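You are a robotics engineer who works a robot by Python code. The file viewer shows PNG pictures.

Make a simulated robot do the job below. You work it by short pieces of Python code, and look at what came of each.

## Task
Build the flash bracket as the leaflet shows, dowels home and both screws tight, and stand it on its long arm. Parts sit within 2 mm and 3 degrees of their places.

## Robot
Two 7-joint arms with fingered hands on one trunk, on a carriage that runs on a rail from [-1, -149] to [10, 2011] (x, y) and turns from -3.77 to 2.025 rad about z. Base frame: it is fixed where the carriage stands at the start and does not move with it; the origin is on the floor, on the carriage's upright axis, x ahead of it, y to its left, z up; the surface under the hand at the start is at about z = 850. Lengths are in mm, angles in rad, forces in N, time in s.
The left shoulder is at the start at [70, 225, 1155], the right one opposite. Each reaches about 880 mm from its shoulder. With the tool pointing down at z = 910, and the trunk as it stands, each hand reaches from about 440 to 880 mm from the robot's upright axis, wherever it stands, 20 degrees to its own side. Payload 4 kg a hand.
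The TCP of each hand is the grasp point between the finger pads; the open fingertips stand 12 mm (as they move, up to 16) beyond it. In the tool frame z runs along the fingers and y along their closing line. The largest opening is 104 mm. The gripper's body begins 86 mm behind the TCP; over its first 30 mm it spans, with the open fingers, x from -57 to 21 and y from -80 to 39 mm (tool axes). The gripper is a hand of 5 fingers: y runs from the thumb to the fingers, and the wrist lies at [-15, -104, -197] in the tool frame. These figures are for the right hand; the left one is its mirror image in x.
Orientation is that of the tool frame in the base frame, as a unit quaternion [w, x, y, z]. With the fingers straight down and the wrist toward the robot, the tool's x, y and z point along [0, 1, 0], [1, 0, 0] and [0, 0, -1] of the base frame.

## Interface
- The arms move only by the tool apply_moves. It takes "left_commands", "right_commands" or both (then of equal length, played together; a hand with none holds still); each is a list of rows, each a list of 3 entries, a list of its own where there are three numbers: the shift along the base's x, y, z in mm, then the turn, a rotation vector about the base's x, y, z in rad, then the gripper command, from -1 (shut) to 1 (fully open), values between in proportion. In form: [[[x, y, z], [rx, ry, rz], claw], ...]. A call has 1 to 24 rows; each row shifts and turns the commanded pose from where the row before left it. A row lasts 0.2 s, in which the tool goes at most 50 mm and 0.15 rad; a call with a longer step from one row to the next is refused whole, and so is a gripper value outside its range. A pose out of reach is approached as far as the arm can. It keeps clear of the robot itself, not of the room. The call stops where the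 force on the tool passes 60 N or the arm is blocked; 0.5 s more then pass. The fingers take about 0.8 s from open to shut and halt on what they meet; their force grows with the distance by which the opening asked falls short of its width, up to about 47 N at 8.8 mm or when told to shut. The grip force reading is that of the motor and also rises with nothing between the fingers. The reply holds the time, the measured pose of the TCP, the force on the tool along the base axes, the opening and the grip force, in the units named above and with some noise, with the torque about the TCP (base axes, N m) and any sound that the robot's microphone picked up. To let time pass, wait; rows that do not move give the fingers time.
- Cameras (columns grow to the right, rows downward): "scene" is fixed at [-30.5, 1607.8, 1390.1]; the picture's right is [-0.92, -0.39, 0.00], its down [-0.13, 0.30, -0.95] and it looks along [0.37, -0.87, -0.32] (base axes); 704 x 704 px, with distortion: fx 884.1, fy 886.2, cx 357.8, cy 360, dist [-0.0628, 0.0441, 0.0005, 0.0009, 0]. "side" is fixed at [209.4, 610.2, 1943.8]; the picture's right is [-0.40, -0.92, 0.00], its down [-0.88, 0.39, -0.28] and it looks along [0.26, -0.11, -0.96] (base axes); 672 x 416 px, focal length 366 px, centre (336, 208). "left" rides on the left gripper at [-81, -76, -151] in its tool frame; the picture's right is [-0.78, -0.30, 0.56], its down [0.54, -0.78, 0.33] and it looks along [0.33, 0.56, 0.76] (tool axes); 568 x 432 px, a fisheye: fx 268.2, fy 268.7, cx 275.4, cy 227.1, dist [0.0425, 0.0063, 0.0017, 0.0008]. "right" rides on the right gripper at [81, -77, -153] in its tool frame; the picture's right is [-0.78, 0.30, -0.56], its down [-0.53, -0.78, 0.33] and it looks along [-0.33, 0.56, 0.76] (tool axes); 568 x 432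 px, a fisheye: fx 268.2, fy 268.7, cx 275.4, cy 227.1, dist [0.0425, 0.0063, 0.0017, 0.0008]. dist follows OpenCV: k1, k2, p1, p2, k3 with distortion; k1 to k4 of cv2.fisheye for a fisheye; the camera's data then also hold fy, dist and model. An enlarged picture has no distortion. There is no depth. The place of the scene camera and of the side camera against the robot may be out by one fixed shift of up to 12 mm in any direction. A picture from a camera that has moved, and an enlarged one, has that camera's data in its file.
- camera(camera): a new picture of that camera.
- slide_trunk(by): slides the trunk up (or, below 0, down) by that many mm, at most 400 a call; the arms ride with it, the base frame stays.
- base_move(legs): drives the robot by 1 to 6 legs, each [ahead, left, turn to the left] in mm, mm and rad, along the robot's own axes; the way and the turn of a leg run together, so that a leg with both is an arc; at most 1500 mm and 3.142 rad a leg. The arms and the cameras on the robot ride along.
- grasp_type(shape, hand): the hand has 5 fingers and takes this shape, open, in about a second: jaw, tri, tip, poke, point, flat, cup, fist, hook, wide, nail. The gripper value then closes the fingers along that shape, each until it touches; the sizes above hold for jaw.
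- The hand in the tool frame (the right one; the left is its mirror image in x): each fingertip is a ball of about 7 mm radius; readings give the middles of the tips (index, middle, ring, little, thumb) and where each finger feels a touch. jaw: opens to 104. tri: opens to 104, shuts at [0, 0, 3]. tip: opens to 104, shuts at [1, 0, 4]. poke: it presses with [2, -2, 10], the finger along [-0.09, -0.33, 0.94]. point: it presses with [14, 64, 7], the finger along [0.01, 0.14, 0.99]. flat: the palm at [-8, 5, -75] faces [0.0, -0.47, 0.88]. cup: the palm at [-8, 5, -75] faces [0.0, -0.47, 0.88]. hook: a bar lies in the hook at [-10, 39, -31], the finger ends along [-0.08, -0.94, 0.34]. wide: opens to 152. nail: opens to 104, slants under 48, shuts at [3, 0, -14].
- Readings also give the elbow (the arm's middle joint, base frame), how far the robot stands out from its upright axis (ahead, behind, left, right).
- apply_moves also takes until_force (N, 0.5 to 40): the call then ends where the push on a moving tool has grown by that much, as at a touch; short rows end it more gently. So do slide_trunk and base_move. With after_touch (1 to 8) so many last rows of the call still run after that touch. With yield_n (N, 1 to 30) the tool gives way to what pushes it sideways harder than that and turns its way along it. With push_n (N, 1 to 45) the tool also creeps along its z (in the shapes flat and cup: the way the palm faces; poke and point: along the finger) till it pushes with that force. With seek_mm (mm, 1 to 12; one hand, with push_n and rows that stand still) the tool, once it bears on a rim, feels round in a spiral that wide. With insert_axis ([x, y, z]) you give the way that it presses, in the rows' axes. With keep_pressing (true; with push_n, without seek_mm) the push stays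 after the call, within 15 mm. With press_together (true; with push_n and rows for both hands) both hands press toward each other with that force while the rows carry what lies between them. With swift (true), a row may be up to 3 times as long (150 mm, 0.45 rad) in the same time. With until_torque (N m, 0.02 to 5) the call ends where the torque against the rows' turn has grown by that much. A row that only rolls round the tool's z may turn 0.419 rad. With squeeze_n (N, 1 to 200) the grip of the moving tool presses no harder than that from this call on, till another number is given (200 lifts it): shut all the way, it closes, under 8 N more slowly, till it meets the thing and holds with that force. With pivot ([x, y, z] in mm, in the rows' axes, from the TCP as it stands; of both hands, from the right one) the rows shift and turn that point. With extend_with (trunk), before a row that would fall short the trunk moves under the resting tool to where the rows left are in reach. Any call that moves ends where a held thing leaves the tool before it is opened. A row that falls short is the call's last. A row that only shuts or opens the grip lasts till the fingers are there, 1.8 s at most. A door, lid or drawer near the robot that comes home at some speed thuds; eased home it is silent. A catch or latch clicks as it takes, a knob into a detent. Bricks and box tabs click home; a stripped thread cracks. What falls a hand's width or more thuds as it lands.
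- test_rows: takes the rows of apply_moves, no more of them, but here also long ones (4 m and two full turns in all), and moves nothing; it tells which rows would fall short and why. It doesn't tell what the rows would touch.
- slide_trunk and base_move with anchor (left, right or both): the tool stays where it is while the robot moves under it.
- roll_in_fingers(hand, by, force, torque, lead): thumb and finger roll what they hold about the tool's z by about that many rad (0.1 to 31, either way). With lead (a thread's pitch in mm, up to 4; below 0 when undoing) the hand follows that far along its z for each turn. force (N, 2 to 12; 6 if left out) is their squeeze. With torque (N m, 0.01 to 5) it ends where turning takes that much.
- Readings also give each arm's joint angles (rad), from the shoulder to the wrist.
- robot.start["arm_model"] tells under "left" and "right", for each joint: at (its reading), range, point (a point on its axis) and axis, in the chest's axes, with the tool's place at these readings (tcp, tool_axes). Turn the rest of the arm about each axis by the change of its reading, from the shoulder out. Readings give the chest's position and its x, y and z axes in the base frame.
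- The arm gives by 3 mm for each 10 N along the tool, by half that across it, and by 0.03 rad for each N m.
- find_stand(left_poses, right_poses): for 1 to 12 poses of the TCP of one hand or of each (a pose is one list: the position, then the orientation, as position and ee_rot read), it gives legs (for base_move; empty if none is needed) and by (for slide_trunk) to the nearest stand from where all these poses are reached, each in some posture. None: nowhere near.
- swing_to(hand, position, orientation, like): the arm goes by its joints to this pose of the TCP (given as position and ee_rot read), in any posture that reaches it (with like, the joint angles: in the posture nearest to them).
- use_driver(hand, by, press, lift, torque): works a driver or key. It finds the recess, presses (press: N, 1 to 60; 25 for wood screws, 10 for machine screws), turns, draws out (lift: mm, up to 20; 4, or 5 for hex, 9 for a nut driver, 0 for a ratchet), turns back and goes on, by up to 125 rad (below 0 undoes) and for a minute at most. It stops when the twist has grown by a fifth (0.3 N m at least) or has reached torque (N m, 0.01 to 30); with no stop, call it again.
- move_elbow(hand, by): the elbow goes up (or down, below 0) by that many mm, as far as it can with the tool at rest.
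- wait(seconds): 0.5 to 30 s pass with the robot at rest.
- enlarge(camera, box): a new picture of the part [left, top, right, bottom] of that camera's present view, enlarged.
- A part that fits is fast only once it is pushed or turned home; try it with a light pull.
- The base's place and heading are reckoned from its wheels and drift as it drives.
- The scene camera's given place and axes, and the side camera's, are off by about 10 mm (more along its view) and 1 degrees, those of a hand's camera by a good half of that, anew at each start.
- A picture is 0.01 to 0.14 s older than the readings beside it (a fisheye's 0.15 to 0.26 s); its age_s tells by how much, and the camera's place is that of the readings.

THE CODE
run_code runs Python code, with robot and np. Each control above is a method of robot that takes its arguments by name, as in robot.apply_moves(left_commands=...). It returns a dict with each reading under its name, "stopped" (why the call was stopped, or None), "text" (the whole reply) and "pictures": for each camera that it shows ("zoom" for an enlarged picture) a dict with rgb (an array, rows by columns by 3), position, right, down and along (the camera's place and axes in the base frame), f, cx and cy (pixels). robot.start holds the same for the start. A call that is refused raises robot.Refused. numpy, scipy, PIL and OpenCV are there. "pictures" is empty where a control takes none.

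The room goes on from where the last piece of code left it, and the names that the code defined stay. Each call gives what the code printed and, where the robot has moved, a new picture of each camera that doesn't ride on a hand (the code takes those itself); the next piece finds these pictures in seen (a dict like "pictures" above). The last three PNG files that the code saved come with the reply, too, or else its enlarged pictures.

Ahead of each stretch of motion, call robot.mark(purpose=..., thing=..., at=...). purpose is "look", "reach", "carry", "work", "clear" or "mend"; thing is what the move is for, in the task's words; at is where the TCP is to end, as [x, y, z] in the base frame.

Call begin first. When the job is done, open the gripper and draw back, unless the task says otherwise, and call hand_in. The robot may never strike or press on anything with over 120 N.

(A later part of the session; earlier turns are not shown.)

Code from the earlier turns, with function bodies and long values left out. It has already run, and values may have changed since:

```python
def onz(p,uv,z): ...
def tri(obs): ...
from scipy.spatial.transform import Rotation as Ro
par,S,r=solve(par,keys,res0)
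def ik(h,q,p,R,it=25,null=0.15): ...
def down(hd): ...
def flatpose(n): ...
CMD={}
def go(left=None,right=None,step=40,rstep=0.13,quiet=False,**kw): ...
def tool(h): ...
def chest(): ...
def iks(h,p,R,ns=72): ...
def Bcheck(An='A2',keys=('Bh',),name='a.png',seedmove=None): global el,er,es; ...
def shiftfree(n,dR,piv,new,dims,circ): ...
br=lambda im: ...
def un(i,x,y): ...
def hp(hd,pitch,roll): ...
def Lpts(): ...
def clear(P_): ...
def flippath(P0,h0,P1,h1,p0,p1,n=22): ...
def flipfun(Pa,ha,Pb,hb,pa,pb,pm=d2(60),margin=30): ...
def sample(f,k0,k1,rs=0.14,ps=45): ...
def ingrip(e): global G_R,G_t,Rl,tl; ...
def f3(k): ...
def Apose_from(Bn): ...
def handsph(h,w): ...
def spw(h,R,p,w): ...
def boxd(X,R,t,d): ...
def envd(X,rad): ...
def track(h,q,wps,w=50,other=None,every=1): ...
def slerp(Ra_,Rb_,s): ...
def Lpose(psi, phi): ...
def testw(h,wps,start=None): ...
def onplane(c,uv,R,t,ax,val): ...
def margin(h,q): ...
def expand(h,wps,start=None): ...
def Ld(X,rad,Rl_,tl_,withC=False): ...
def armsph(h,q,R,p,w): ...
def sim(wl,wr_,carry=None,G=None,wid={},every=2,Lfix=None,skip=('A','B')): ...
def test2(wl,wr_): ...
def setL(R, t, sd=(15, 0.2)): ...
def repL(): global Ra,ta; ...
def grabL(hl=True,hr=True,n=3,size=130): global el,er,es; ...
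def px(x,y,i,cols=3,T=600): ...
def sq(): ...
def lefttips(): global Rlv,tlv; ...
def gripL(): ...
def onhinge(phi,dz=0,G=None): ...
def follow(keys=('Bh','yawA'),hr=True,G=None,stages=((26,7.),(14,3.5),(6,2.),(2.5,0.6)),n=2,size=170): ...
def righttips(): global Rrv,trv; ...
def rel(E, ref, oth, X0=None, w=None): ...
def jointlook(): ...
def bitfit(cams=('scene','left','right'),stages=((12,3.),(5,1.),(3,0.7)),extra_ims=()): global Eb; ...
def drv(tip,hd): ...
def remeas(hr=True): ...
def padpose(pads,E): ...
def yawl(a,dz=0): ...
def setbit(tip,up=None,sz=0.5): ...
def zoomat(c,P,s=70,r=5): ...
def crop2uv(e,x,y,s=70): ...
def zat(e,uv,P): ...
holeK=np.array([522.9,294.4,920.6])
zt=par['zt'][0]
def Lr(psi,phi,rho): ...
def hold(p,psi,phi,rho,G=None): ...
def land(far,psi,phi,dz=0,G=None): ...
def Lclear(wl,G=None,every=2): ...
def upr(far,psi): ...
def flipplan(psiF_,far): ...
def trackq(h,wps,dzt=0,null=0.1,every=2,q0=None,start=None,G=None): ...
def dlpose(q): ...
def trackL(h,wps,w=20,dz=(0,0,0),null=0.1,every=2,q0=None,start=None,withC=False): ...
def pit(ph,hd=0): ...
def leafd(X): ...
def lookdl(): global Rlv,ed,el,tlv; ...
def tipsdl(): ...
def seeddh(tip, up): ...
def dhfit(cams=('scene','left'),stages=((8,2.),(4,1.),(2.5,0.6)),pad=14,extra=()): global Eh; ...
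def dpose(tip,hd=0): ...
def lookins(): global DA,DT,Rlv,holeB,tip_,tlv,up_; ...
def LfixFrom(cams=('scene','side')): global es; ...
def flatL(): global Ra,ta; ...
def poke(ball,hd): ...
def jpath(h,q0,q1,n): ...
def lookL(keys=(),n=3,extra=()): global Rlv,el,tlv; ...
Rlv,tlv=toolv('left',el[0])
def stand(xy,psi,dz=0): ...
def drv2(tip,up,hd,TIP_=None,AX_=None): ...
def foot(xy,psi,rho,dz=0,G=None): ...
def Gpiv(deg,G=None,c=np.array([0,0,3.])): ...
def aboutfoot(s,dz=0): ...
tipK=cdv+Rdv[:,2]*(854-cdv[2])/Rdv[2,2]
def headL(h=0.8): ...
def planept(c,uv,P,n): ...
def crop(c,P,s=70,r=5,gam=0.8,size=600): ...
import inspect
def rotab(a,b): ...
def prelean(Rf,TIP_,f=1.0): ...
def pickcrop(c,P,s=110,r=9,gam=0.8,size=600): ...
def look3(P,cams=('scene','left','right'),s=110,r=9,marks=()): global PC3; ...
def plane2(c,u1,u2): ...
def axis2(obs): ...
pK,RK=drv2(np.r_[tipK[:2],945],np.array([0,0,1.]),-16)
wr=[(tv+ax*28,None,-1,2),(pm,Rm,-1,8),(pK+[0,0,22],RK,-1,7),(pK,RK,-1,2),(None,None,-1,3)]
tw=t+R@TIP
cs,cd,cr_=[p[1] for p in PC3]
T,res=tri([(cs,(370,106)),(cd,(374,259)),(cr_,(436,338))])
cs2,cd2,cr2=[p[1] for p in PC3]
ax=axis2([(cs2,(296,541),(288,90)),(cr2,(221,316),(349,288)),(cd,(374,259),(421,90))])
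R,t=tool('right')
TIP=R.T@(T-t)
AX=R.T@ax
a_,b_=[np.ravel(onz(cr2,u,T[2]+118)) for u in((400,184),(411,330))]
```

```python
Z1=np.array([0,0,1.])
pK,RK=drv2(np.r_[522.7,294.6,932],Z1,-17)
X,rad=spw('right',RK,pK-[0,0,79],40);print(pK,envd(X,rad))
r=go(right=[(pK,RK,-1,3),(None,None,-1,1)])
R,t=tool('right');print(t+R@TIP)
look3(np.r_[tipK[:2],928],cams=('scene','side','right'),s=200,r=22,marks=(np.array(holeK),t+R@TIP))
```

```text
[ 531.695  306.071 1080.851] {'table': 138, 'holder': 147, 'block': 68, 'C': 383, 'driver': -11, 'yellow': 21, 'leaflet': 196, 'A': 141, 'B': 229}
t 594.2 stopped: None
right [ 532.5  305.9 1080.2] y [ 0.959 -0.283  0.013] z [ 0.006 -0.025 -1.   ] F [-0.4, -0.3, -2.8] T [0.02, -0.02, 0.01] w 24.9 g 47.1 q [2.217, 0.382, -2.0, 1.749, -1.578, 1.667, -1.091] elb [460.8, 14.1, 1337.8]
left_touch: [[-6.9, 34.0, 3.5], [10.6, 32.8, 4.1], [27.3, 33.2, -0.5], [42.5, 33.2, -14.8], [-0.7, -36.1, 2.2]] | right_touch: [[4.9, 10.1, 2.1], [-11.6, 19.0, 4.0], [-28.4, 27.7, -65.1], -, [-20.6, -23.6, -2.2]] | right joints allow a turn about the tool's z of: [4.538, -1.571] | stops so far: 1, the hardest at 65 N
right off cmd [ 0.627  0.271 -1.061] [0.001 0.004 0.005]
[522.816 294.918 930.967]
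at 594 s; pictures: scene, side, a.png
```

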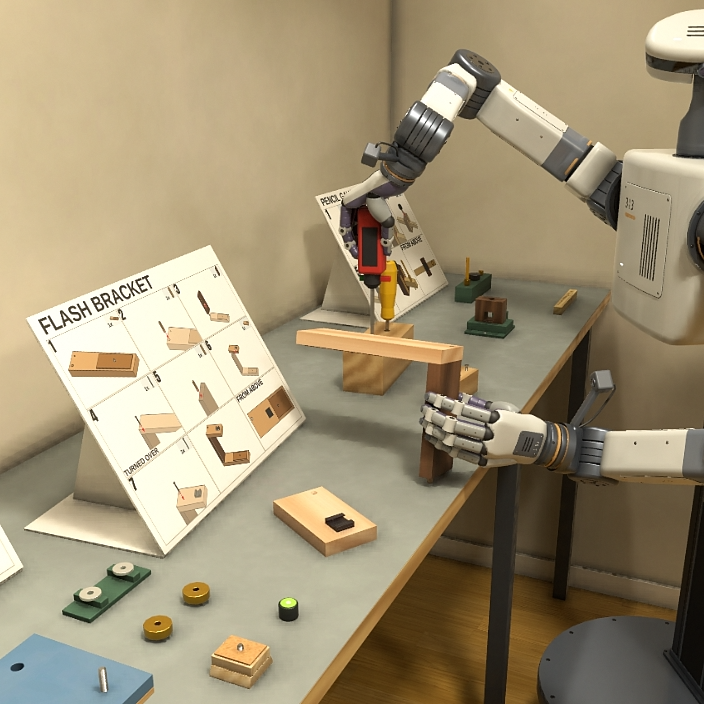

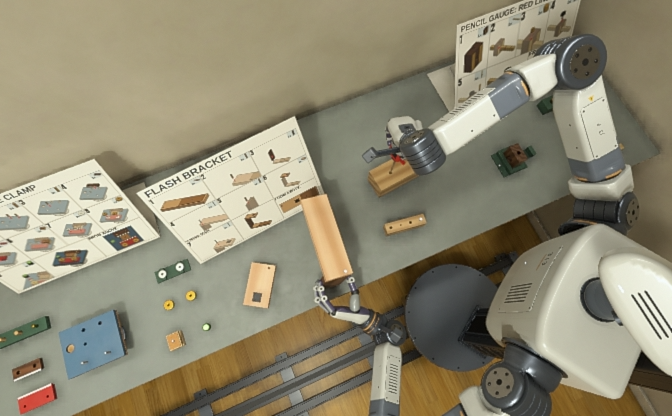

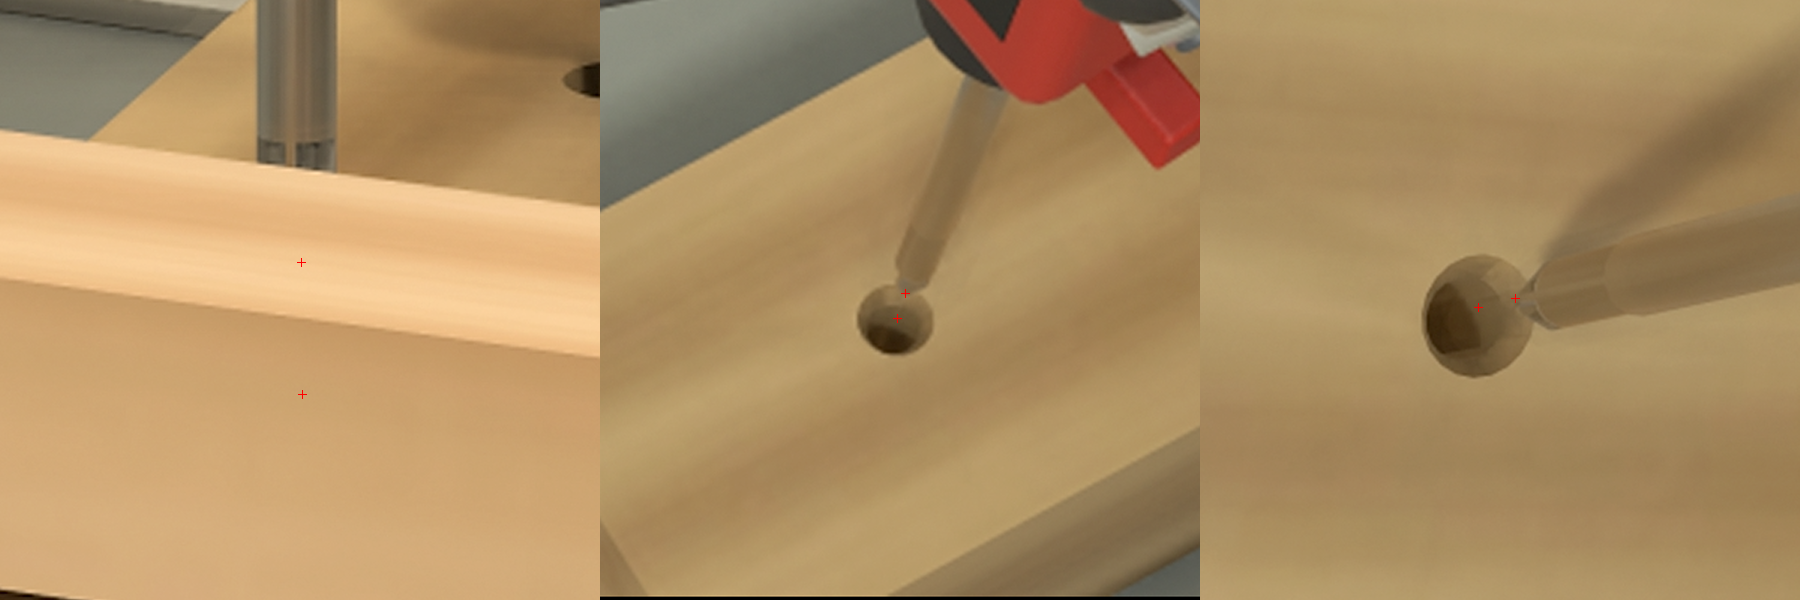

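```python
r=go(right=[(pK+[-0.6,-0.3,-70],RK,-1,7),(pK+[-0.6,-0.3,-78.5],RK,-1,4),(None,None,-1,2)],until_force=6)
R,t=tool('right');print(t+R@TIP)
look3(t+R@[-10,0,40],cams=('scene','side','right'),s=290,r=60)
```

```text
t 597.8 stopped: stopped in row 9 (right hand): the force on the tool changed by as much as was asked; the commanded pose now lies on the row's line, as far along as the tool got
right [ 532.9  308.7 1012.1] y [ 0.959 -0.283  0.012] z [ 0.005 -0.026 -1.   ] F [-0.6, 0.9, -5.9] T [0.08, -0.06, -0.07] w 24.9 g 46.8 q [2.121, 0.365, -2.068, 1.801, -1.662, 1.587, -0.979] elb [474.1, 26.6, 1313.1]
left_touch: [[-6.4, 34.0, 3.8], [12.2, 32.3, 3.1], [27.3, 32.3, 1.0], [41.6, 33.3, -15.3], [0.4, -35.5, 2.7]] | right_touch: [[5.2, 10.2, 2.0], [-13.3, 19.4, 4.4], [-27.9, 24.4, 0.3], -, [-19.8, -23.4, -2.8]] | right joints allow a turn about the tool's z of: [4.538, -1.571] | stops so far: 1, the hardest at 65 N | stopped in row 9 (right hand): the force on the tool changed by as much as was asked; the commanded pose now lies on the row's line, as far along as the tool got
right off cmd [ 1.156  1.779 10.912] [-0.001  0.005  0.007]
[522.604 295.924 864.465]
at 598 s; pictures: scene, side, a.png
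```

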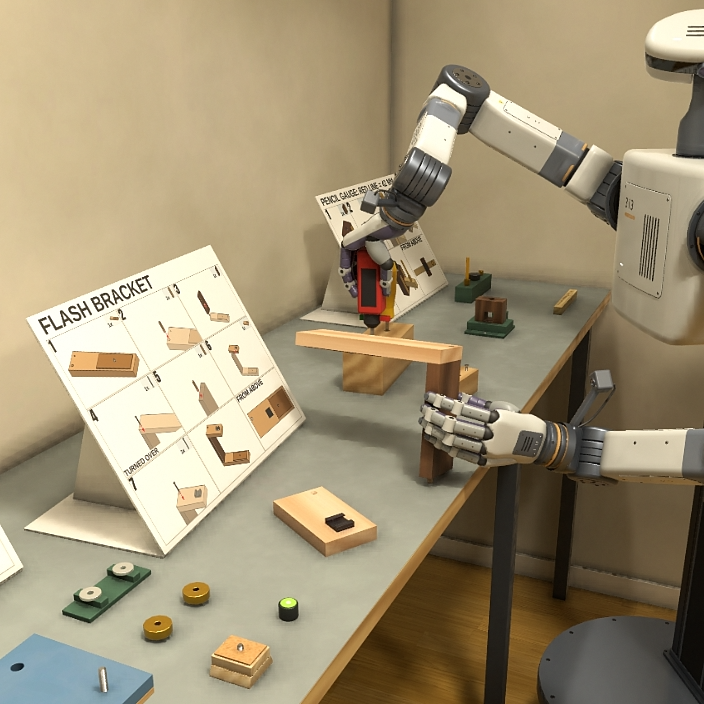

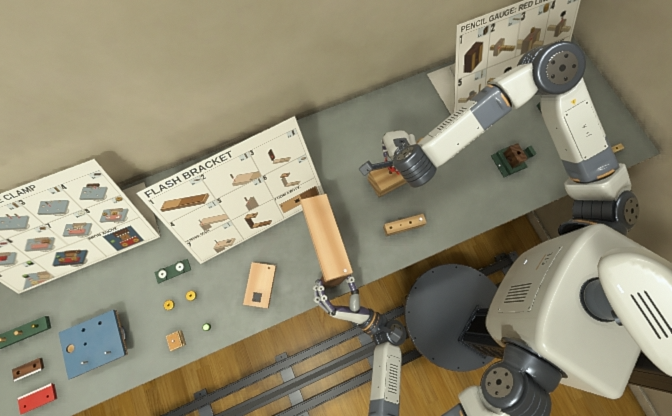

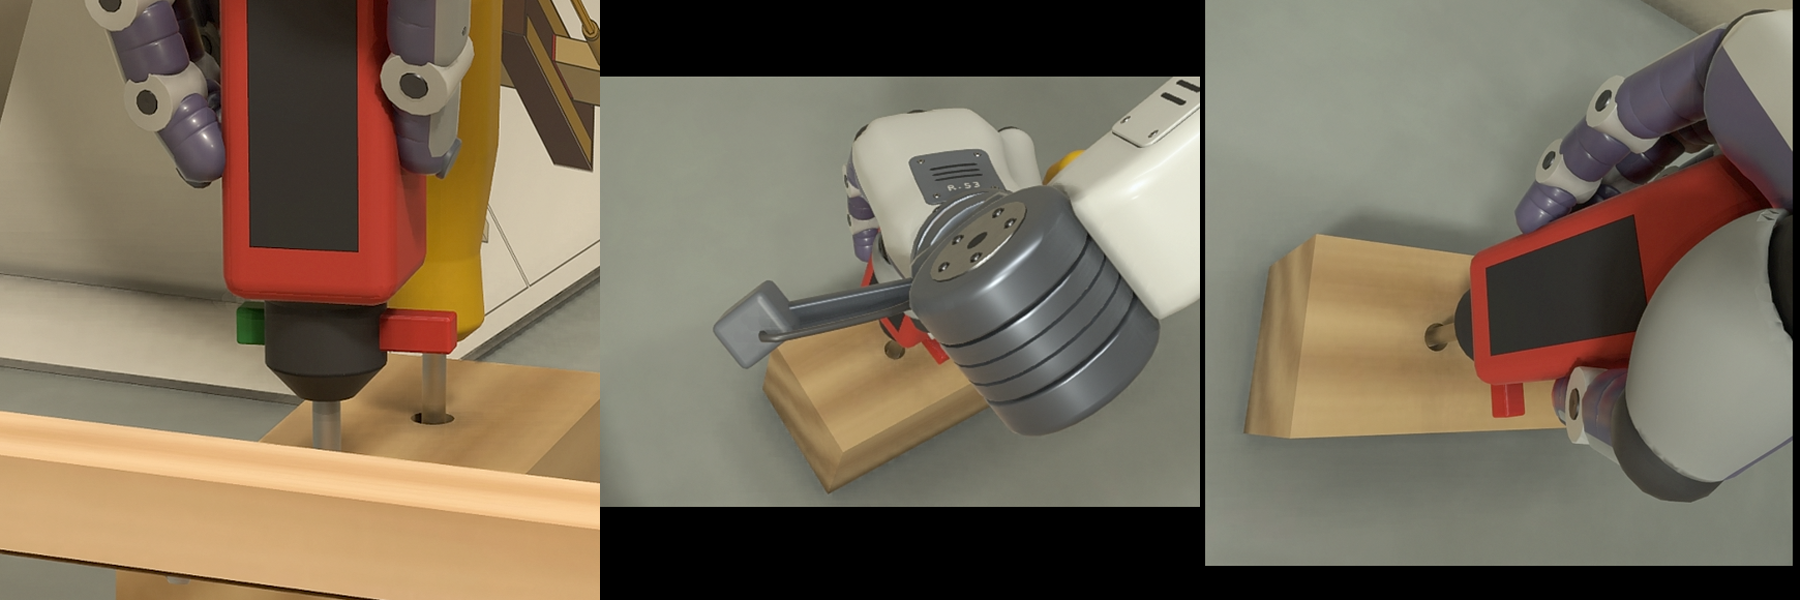

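```python
cs3,cd3,cr3=[p[1] for p in PC3]
n_=np.array([0.37,-0.87,0]);n_/=np.linalg.norm(n_)
print(planept(cs2,(288,87),T+ax*83,n_),T);print(planept(cs3,(327,401),np.r_[522.7,295,940],n_))
look3(np.array(holeK)+[0,0,-20],cams=('scene','side','right'),s=290,r=100,marks=[flatpose('K')(par)[1]+flatpose('K')(par)[0]@[u,v,w] for u in(-95,95) for v in(-35,35) for w in(0,70)]+[np.array(holeK)])
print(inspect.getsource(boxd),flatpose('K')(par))
```

```text
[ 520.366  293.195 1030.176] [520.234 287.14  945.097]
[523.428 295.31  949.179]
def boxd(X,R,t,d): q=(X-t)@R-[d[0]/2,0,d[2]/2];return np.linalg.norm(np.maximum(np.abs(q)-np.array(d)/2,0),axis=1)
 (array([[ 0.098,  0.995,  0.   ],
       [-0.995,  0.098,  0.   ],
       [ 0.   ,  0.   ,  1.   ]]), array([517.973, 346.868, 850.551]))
at 598 s; pictures: a.png
```

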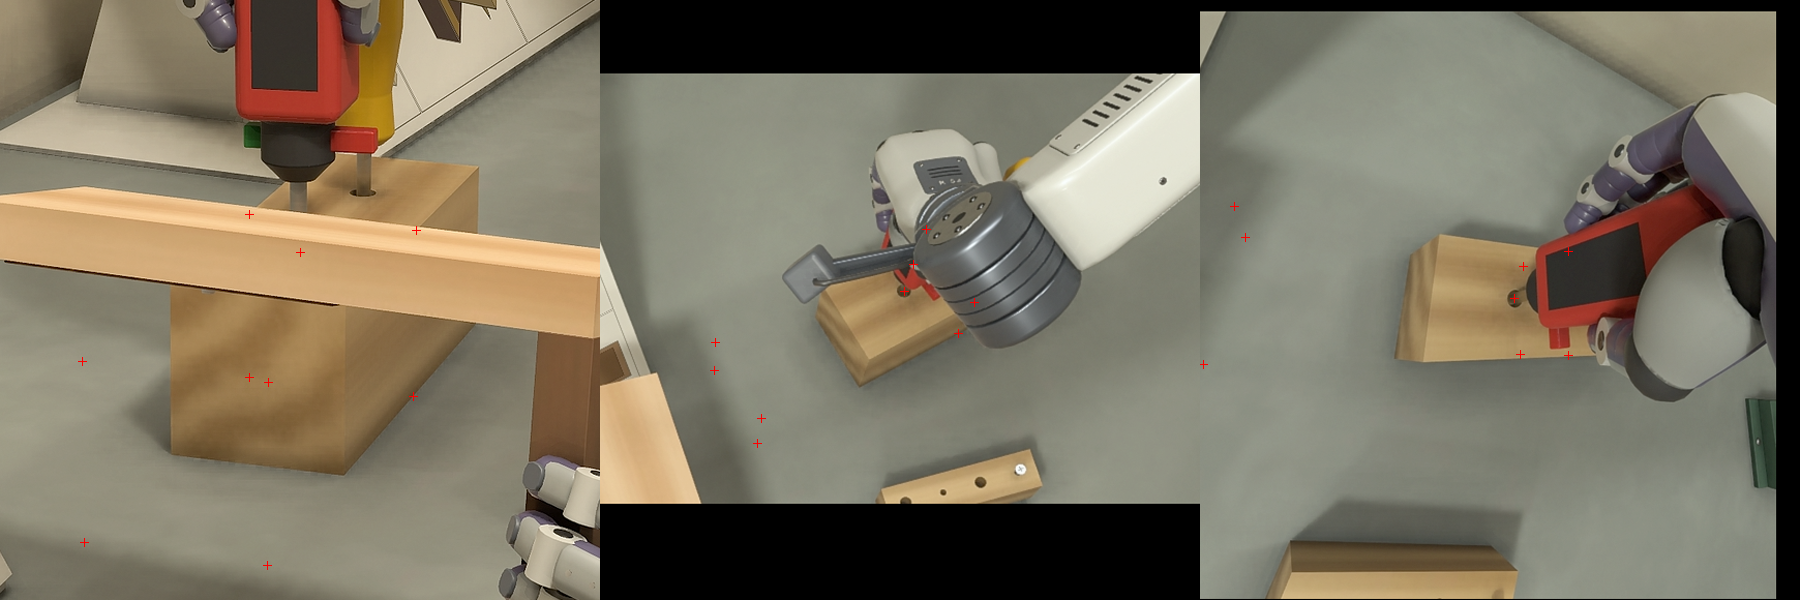

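```python
R,t=CMD['right']
r=go(right=[(t+[-0.3,0.5,-10.5],None,-1,5),(None,None,-1,2)],until_force=9)
R,t=tool('right');print(t+R@TIP)
```

```text
t 599.7 stopped: None
right [ 532.6  309.1 1004.5] y [ 0.958 -0.285  0.014] z [ 0.008 -0.021 -1.   ] F [0.5, 3.2, 0.6] T [0.16, -0.16, 0.0] w 25.4 g 47.3 q [2.107, 0.36, -2.073, 1.806, -1.677, 1.578, -0.96] elb [475.9, 28.6, 1306.9]
left_mean force: [0.7, -0.09, 1.64] | left_touch: [[-5.9, 34.2, 4.6], [11.7, 32.5, 3.0], [27.0, 32.5, 0.9], [43.4, 32.4, -16.3], [-0.5, -36.6, 2.0]] | right_mean force: [0.55, 2.47, 0.13] | right_touch: [[2.2, 9.9, 1.6], [-14.4, 18.7, 3.2], [-28.8, 27.4, -67.1], -, [-20.9, -24.4, -2.0]] | right joints allow a turn about the tool's z of: [4.363, -1.571] | stops so far: 1, the hardest at 65 N
right off cmd [0.768 1.94  2.419] [ 0.005 -0.006 -0.001]
[523.905 299.046 856.28 ]
at 600 s; pictures: scene, side
```

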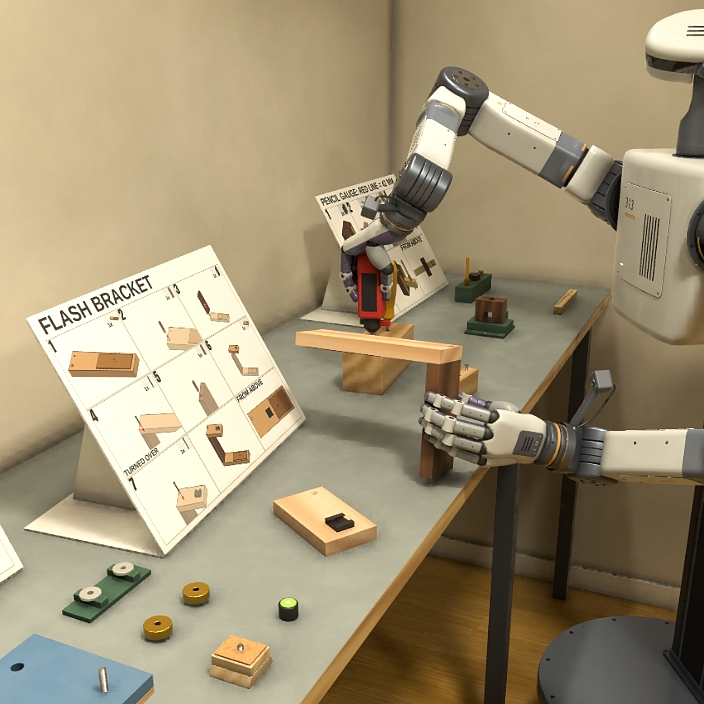

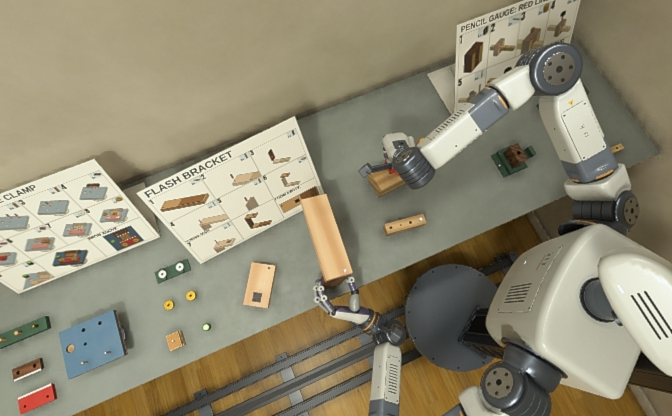

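```python
R,t=tool('right');CMD['right']=(R,t)
TIP0=np.array([-10,0.5,155.1]);Rg=down(np.radians(10));pg_=np.array([522.9,294.8,854.])-Rg@TIP0
wr=[(t+[-1.5,0.5,0],None,0.1,3),(t+[-4,0,1],None,0.45,2),(pg_,Rg,0.45,5),(None,None,0.45,2)]
for p,Rr,g in expand('right',wr)[::2]:
    X,rad=spw('right',Rr,p,(g+1)*52);print(envd(X,rad)['yellow'],end=' ')
r=go(right=wr)
R,t=tool('right')
look3(np.array([522.9,294.8,1000.]),cams=('scene','side','right'),s=290,r=60)
```

```text
24 26 26 34 42 47 t 603.7 stopped: None
right [ 519.1  302.6 1006.4] y [ 0.984  0.176 -0.003] z [-0.002 -0.006 -1.   ] F [-1.0, 0.7, -0.7] T [0.0, 0.0, 0.01] w 76.9 g 0.0 q [2.133, 0.534, -2.056, 2.002, -1.845, 1.363, -1.29] elb [482.3, -28.5, 1305.4]
left_mean force: [1.09, 0.24, 0.21] | left_touch: [[-4.9, 34.2, 3.7], [11.3, 32.7, 4.0], [25.9, 33.3, 0.1], [43.5, 33.2, -17.0], [-0.3, -37.0, 1.9]] | right_mean force: [-0.17, -0.25, 0.02] | right joints allow a turn about the tool's z of: [4.887, -1.222] | stops so far: 1, the hardest at 65 N
right off cmd [-0.893 -1.961 -1.967] [-0.004 -0.    -0.   ]
at 604 s; pictures: scene, side, a.png
```

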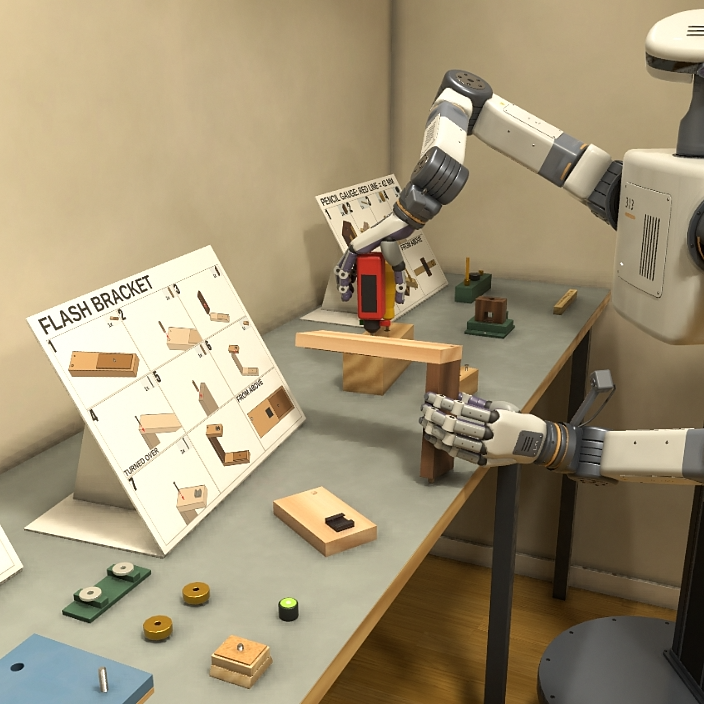

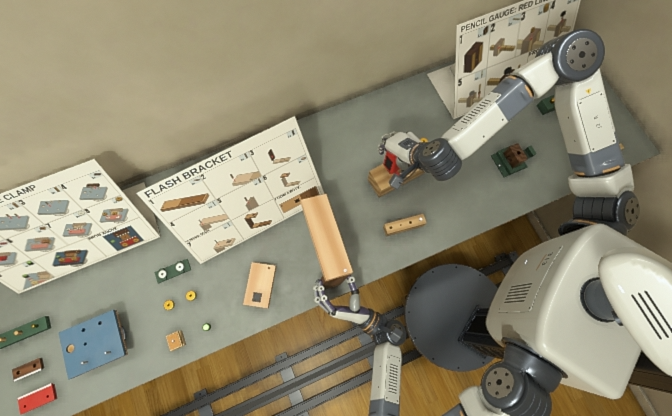

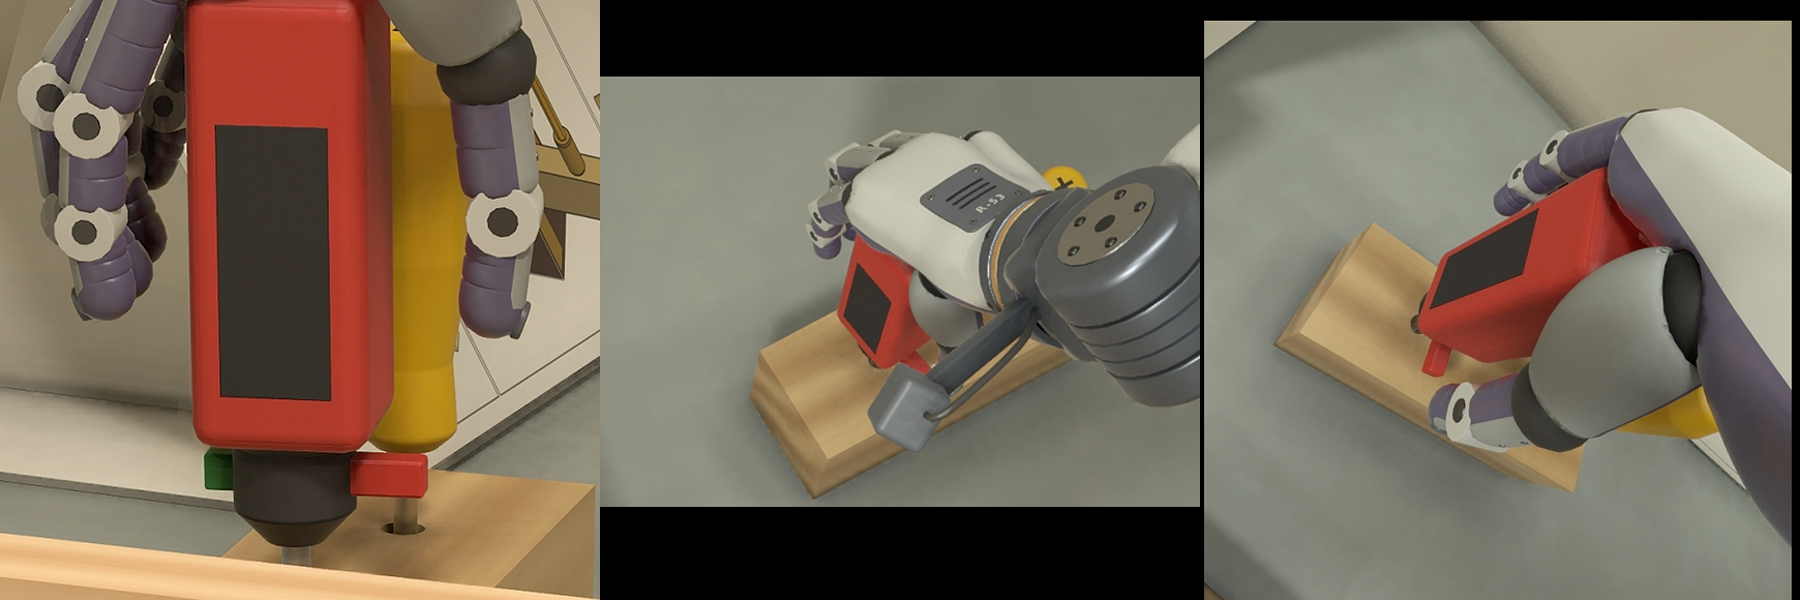

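```python
follow(hr=False);GL=gripL();CMD['left']=(Rlv,tlv)
Rb_,tb_=sq();f0=tb_+Rb_@[9,35,168];print('foot',f0,'tool reading',tool('left')[1],tlv)
fx=f0[:2]
wl=[(*foot(fx+[0,0],-5.5,20,-0.8),-1,3),(*foot(fx+[4,12],-5,35,-0.8),-1,3),(*foot(fx+[8,28],-5,48,-0.8),-1,3),(*foot(fx+[14,44],-5,60,-0.8),-1,2)]
for w in wl: print(w[0])
```

```text
[('scene', 366, 0.13), ('side', 394, 0.45), ('left', 111, 0.32), ('left', 129, 0.19)]
yaw [0.738] gap [-0.021] ta [ 297.084  561.124 1022.652] phi 2.9805120388935205 psi -6.2343359752182295 v_z -0.1926214869252457
 far [array([ 518.9,  577.1, 1000.5]), array([511.4, 508.9, 987. ])] Bend [array([313.5, 626.6, 863.8]), array([306.1, 558.3, 850.4]), array([295.6, 628.3, 864.8]), array([288.2, 560.1, 851.3])]
left in L [ 8.392 -0.401 67.565] rot vs plan [ -3.184 -15.289   1.633]
[[  8.53  -36.954  61.514]
 [ 12.059 -38.074  76.483]
 [ 14.491 -38.453  92.607]
 [  5.739 -39.613 110.506]
 [ 14.033  39.539  67.914]]
[array([  8.7, -34.5,  61.2]), array([ 13.3, -33.6,  76.7]), array([ 13.3, -34.6,  91.8]), array([  1.5, -34.2, 113.3]), array([12.3, 36.4, 67.5])]
sheet scale 0.8522727272727273
foot [297.804 559.107 850.786] tool reading [303.155 574.643 955.443] [303.611 573.961 956.078]
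[297.095 558.085 956.236]
[298.705 542.66  952.327]
[300.758 536.404 943.263]
[305.16  534.145 930.626]
at 604 s; pictures: a.png
```

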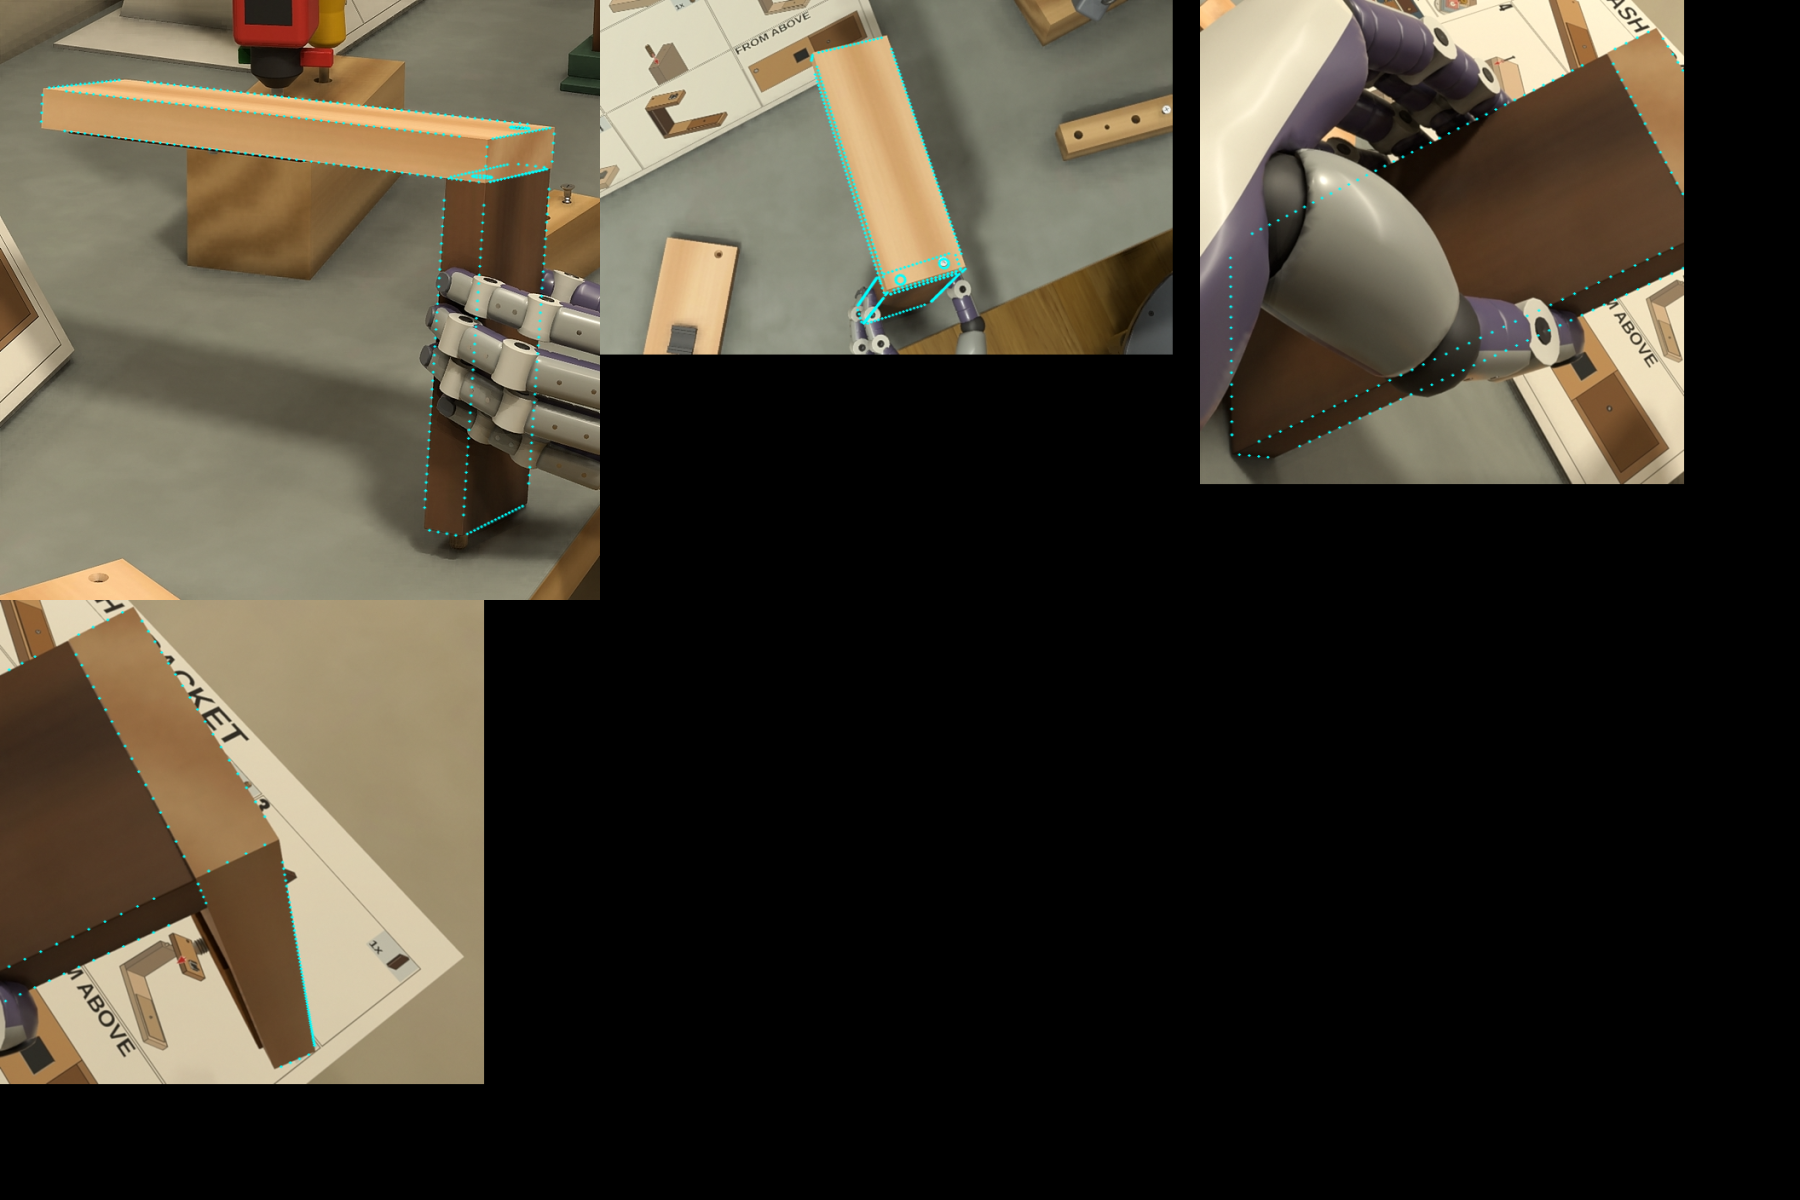

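```python
def footp(xy,psi,phi,rho,dz=0,G=None):
    G=G or GL;R=Lr(psi,phi,rho);t=np.r_[xy,zt+dz]-R@[12,35,168];return t+R@G[1],R@G[0]
f0=tb_+Rb_@[12,35,168];fx=f0[:2];print(f0,np.degrees(Ro.from_matrix(Lr(-5.6,3,11.1).T@Rb_).as_rotvec()))
w1=[(*footp(fx,-5.6,3,15,-2.5),-1,2),(*footp(fx,-5.6,3,31,-3),-1,3),(*footp(fx,-5.6,3,47,-3),-1,3),(*footp(fx,-5.6,3,63,-2.5),-1,3)]
w2=[(*hold([322,520,975],-5,9,80),-1,3),(*hold([348,565,1035],-5,20,103),-1,4),(*hold([388,572,1072],-2,42,140),-1,7),(*land((510,560),0,58,14),-1,7),(None,None,-1,3)]
q=trackq('left',w1+w2,G=GL,every=2,null=0)
w3=[(*land((510,560),0,f_,0.8),-1,2) for f_ in(55,42,29,16,2)]+[(*land((515,563),0,0,-1.7),-1,2)]
q=trackq('left',w1+w2+w3,G=GL,every=3,null=0) if 0 else trackq('left',w3,G=GL,every=2,null=0,q0=q,start=(w2[-2][1],w2[-2][0]))
print([j['range'] for j in robot.start['arm_model']['left']['joints']] if 'joints' in robot.start['arm_model']['left'] else robot.start['arm_model']['left'])
print(testw('left',w1+w2+w3)[:400])
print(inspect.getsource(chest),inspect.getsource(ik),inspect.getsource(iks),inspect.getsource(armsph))
```

```text
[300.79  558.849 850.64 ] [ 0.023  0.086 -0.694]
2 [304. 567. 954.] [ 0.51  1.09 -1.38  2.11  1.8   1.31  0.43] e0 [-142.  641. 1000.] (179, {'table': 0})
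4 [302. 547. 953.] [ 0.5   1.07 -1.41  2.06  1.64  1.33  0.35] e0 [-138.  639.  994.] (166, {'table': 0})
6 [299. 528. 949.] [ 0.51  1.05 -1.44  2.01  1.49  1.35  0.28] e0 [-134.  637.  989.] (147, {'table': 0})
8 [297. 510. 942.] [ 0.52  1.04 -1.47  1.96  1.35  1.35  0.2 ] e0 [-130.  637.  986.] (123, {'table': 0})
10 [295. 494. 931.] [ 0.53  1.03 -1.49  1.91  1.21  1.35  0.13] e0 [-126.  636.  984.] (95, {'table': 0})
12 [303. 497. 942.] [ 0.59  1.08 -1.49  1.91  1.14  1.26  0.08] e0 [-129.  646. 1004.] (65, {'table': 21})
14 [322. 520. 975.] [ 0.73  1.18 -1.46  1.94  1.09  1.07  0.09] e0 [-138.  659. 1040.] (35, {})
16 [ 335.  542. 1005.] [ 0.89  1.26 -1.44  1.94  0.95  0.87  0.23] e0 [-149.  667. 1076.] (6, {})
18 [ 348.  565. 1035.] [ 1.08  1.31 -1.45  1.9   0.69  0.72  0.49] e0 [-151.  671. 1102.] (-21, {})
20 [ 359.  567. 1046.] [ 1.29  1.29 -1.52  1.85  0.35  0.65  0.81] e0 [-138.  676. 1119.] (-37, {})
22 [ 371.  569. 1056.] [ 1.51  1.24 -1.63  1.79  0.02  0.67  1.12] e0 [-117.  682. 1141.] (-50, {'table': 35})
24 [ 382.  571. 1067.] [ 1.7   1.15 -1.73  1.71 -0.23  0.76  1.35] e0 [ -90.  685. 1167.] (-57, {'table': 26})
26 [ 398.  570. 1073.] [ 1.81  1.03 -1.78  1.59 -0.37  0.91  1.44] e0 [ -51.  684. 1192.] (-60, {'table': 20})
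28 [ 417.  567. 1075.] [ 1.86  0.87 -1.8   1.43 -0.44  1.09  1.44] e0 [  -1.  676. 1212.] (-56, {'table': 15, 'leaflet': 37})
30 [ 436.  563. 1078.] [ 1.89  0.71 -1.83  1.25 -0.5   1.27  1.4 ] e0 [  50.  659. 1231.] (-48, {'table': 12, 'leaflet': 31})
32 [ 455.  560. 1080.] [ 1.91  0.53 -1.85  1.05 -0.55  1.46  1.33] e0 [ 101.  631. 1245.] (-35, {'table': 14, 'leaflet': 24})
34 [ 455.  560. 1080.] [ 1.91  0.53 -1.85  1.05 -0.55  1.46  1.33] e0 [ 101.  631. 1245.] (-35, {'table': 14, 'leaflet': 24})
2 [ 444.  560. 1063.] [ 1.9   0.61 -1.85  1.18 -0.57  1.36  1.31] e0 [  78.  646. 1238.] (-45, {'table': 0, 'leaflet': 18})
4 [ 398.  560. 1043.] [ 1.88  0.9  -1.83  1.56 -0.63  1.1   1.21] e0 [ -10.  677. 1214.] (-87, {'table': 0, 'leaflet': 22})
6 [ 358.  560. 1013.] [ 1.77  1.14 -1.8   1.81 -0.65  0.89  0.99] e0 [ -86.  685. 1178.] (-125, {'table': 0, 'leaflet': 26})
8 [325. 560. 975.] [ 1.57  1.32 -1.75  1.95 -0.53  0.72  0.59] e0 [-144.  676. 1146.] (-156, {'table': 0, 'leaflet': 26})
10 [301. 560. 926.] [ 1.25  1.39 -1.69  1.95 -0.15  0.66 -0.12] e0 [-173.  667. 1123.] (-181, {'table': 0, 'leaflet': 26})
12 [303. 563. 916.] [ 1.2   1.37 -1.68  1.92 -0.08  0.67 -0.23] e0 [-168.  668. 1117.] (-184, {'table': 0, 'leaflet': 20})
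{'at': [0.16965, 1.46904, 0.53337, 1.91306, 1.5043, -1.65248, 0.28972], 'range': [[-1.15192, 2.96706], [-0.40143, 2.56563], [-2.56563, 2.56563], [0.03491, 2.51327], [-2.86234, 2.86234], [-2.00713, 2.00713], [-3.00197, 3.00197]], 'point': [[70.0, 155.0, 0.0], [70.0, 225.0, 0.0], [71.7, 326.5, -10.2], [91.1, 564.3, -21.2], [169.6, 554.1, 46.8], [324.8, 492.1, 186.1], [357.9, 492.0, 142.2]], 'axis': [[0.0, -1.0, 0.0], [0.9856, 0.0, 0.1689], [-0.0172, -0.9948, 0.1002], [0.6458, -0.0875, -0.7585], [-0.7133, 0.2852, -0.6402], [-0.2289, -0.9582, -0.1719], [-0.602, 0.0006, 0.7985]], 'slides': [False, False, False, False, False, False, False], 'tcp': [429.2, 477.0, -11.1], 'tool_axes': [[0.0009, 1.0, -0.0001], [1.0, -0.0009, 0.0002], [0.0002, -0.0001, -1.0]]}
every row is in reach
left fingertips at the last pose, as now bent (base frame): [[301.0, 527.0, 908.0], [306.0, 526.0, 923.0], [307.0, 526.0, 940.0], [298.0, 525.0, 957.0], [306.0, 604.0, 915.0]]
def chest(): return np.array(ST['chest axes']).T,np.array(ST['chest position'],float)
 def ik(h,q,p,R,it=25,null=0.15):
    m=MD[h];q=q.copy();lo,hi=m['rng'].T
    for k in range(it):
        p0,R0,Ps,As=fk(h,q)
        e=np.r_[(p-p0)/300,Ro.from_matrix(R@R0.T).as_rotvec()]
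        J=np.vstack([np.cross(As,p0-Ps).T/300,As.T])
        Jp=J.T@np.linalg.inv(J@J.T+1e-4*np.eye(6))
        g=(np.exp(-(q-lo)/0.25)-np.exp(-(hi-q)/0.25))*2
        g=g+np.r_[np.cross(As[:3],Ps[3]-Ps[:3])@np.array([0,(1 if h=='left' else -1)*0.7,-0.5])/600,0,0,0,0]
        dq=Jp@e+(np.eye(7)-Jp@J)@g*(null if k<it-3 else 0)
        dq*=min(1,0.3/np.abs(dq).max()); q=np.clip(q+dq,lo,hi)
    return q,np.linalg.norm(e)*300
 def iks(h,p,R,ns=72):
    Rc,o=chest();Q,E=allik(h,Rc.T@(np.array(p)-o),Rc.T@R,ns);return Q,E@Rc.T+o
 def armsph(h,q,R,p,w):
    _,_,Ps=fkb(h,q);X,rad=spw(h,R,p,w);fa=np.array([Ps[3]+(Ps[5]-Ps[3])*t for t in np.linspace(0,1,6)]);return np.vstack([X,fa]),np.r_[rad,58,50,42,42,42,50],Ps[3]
at 604 s; pictures: scene, side
```

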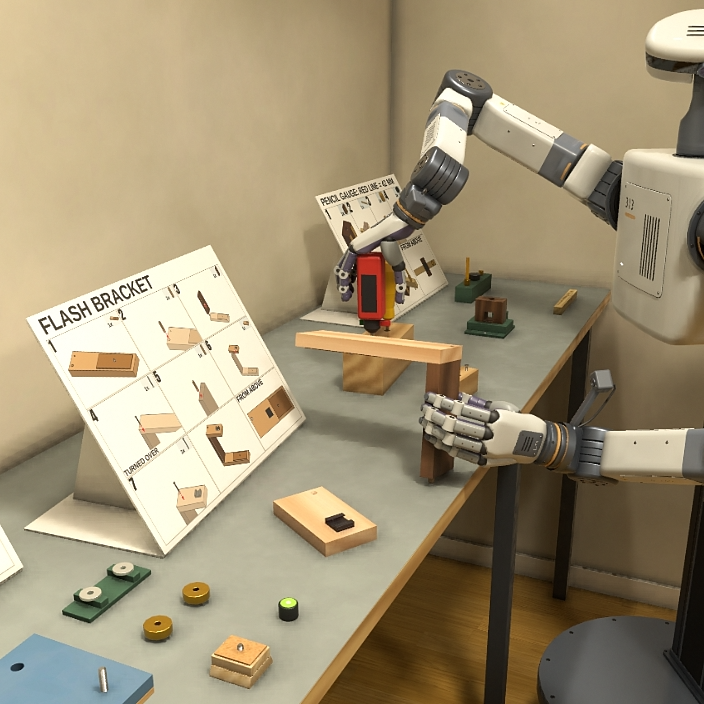

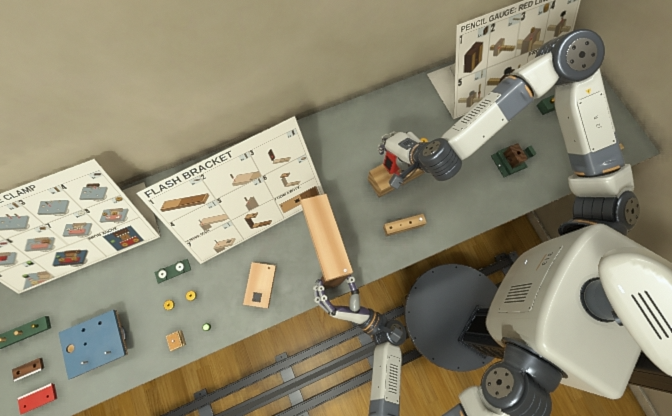

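```python
robot.mark(purpose='carry',thing='long arm with the upright',at=[303.,563.,916.])
r=go(left=w1+w2[:2]+[(None,None,-1,1)])
follow(hr=False)
```

```text
t 607.8 stopped: None
left [ 345.7  566.4 1033. ] y [ 0.256 -0.273  0.927] z [ 0.875 -0.342 -0.342] F [-0.2, -0.3, -3.0] T [0.09, 0.14, 0.01] w 48.4 g 47.5 q [1.044, 1.309, -1.41, 1.899, 0.677, 0.712, 0.492] elb [-152.0, 670.1, 1101.9]
left_touch: [[-6.0, 33.0, 3.7], [10.8, 31.8, 3.1], [26.4, 31.8, -0.1], [42.4, 32.4, -15.1], [0.3, -37.8, 2.1]] | left joints allow a turn about the tool's z of: [4.363, -1.396] | stops so far: 1, the hardest at 65 N
left off cmd [-0.453  0.67  -0.694] [ 0.005 -0.002  0.001]
[('scene', 166, 0.93), ('side', 382, 0.47), ('left', 98, 0.26), ('left', 131, 0.14)]
yaw [0.112] gap [-0.021] ta [ 328.823  501.103 1020.113] phi 120.15569469698681 psi 232.9620420499374 v_z -0.9073800251967594
 far [array([547.7, 493.9, 975.7]), array([524.3, 511.6, 912.2])] Bend [array([ 383.7,  653. , 1080.8]), array([ 360.2,  670.8, 1017.3]), array([ 366.9,  654.3, 1087.3]), array([ 343.5,  672. , 1023.8])]
left in L [ 8.919 -1.512 67.814] rot vs plan [ -4.281 -15.751   1.957]
[[  7.704 -37.155  60.083]
 [ 12.694 -38.739  76.596]
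 [ 14.162 -38.339  93.044]
 [  5.269 -38.059 110.834]
 [ 14.29   39.283  68.688]]
[array([  8.3, -34.4,  60.3]), array([ 12.3, -33.9,  76.6]), array([ 13.5, -34.4,  92.5]), array([  3.3, -34.6, 112. ]), array([14. , 36. , 68.4])]
sheet scale 0.8522727272727273
at 608 s; pictures: scene, side, a.png
```

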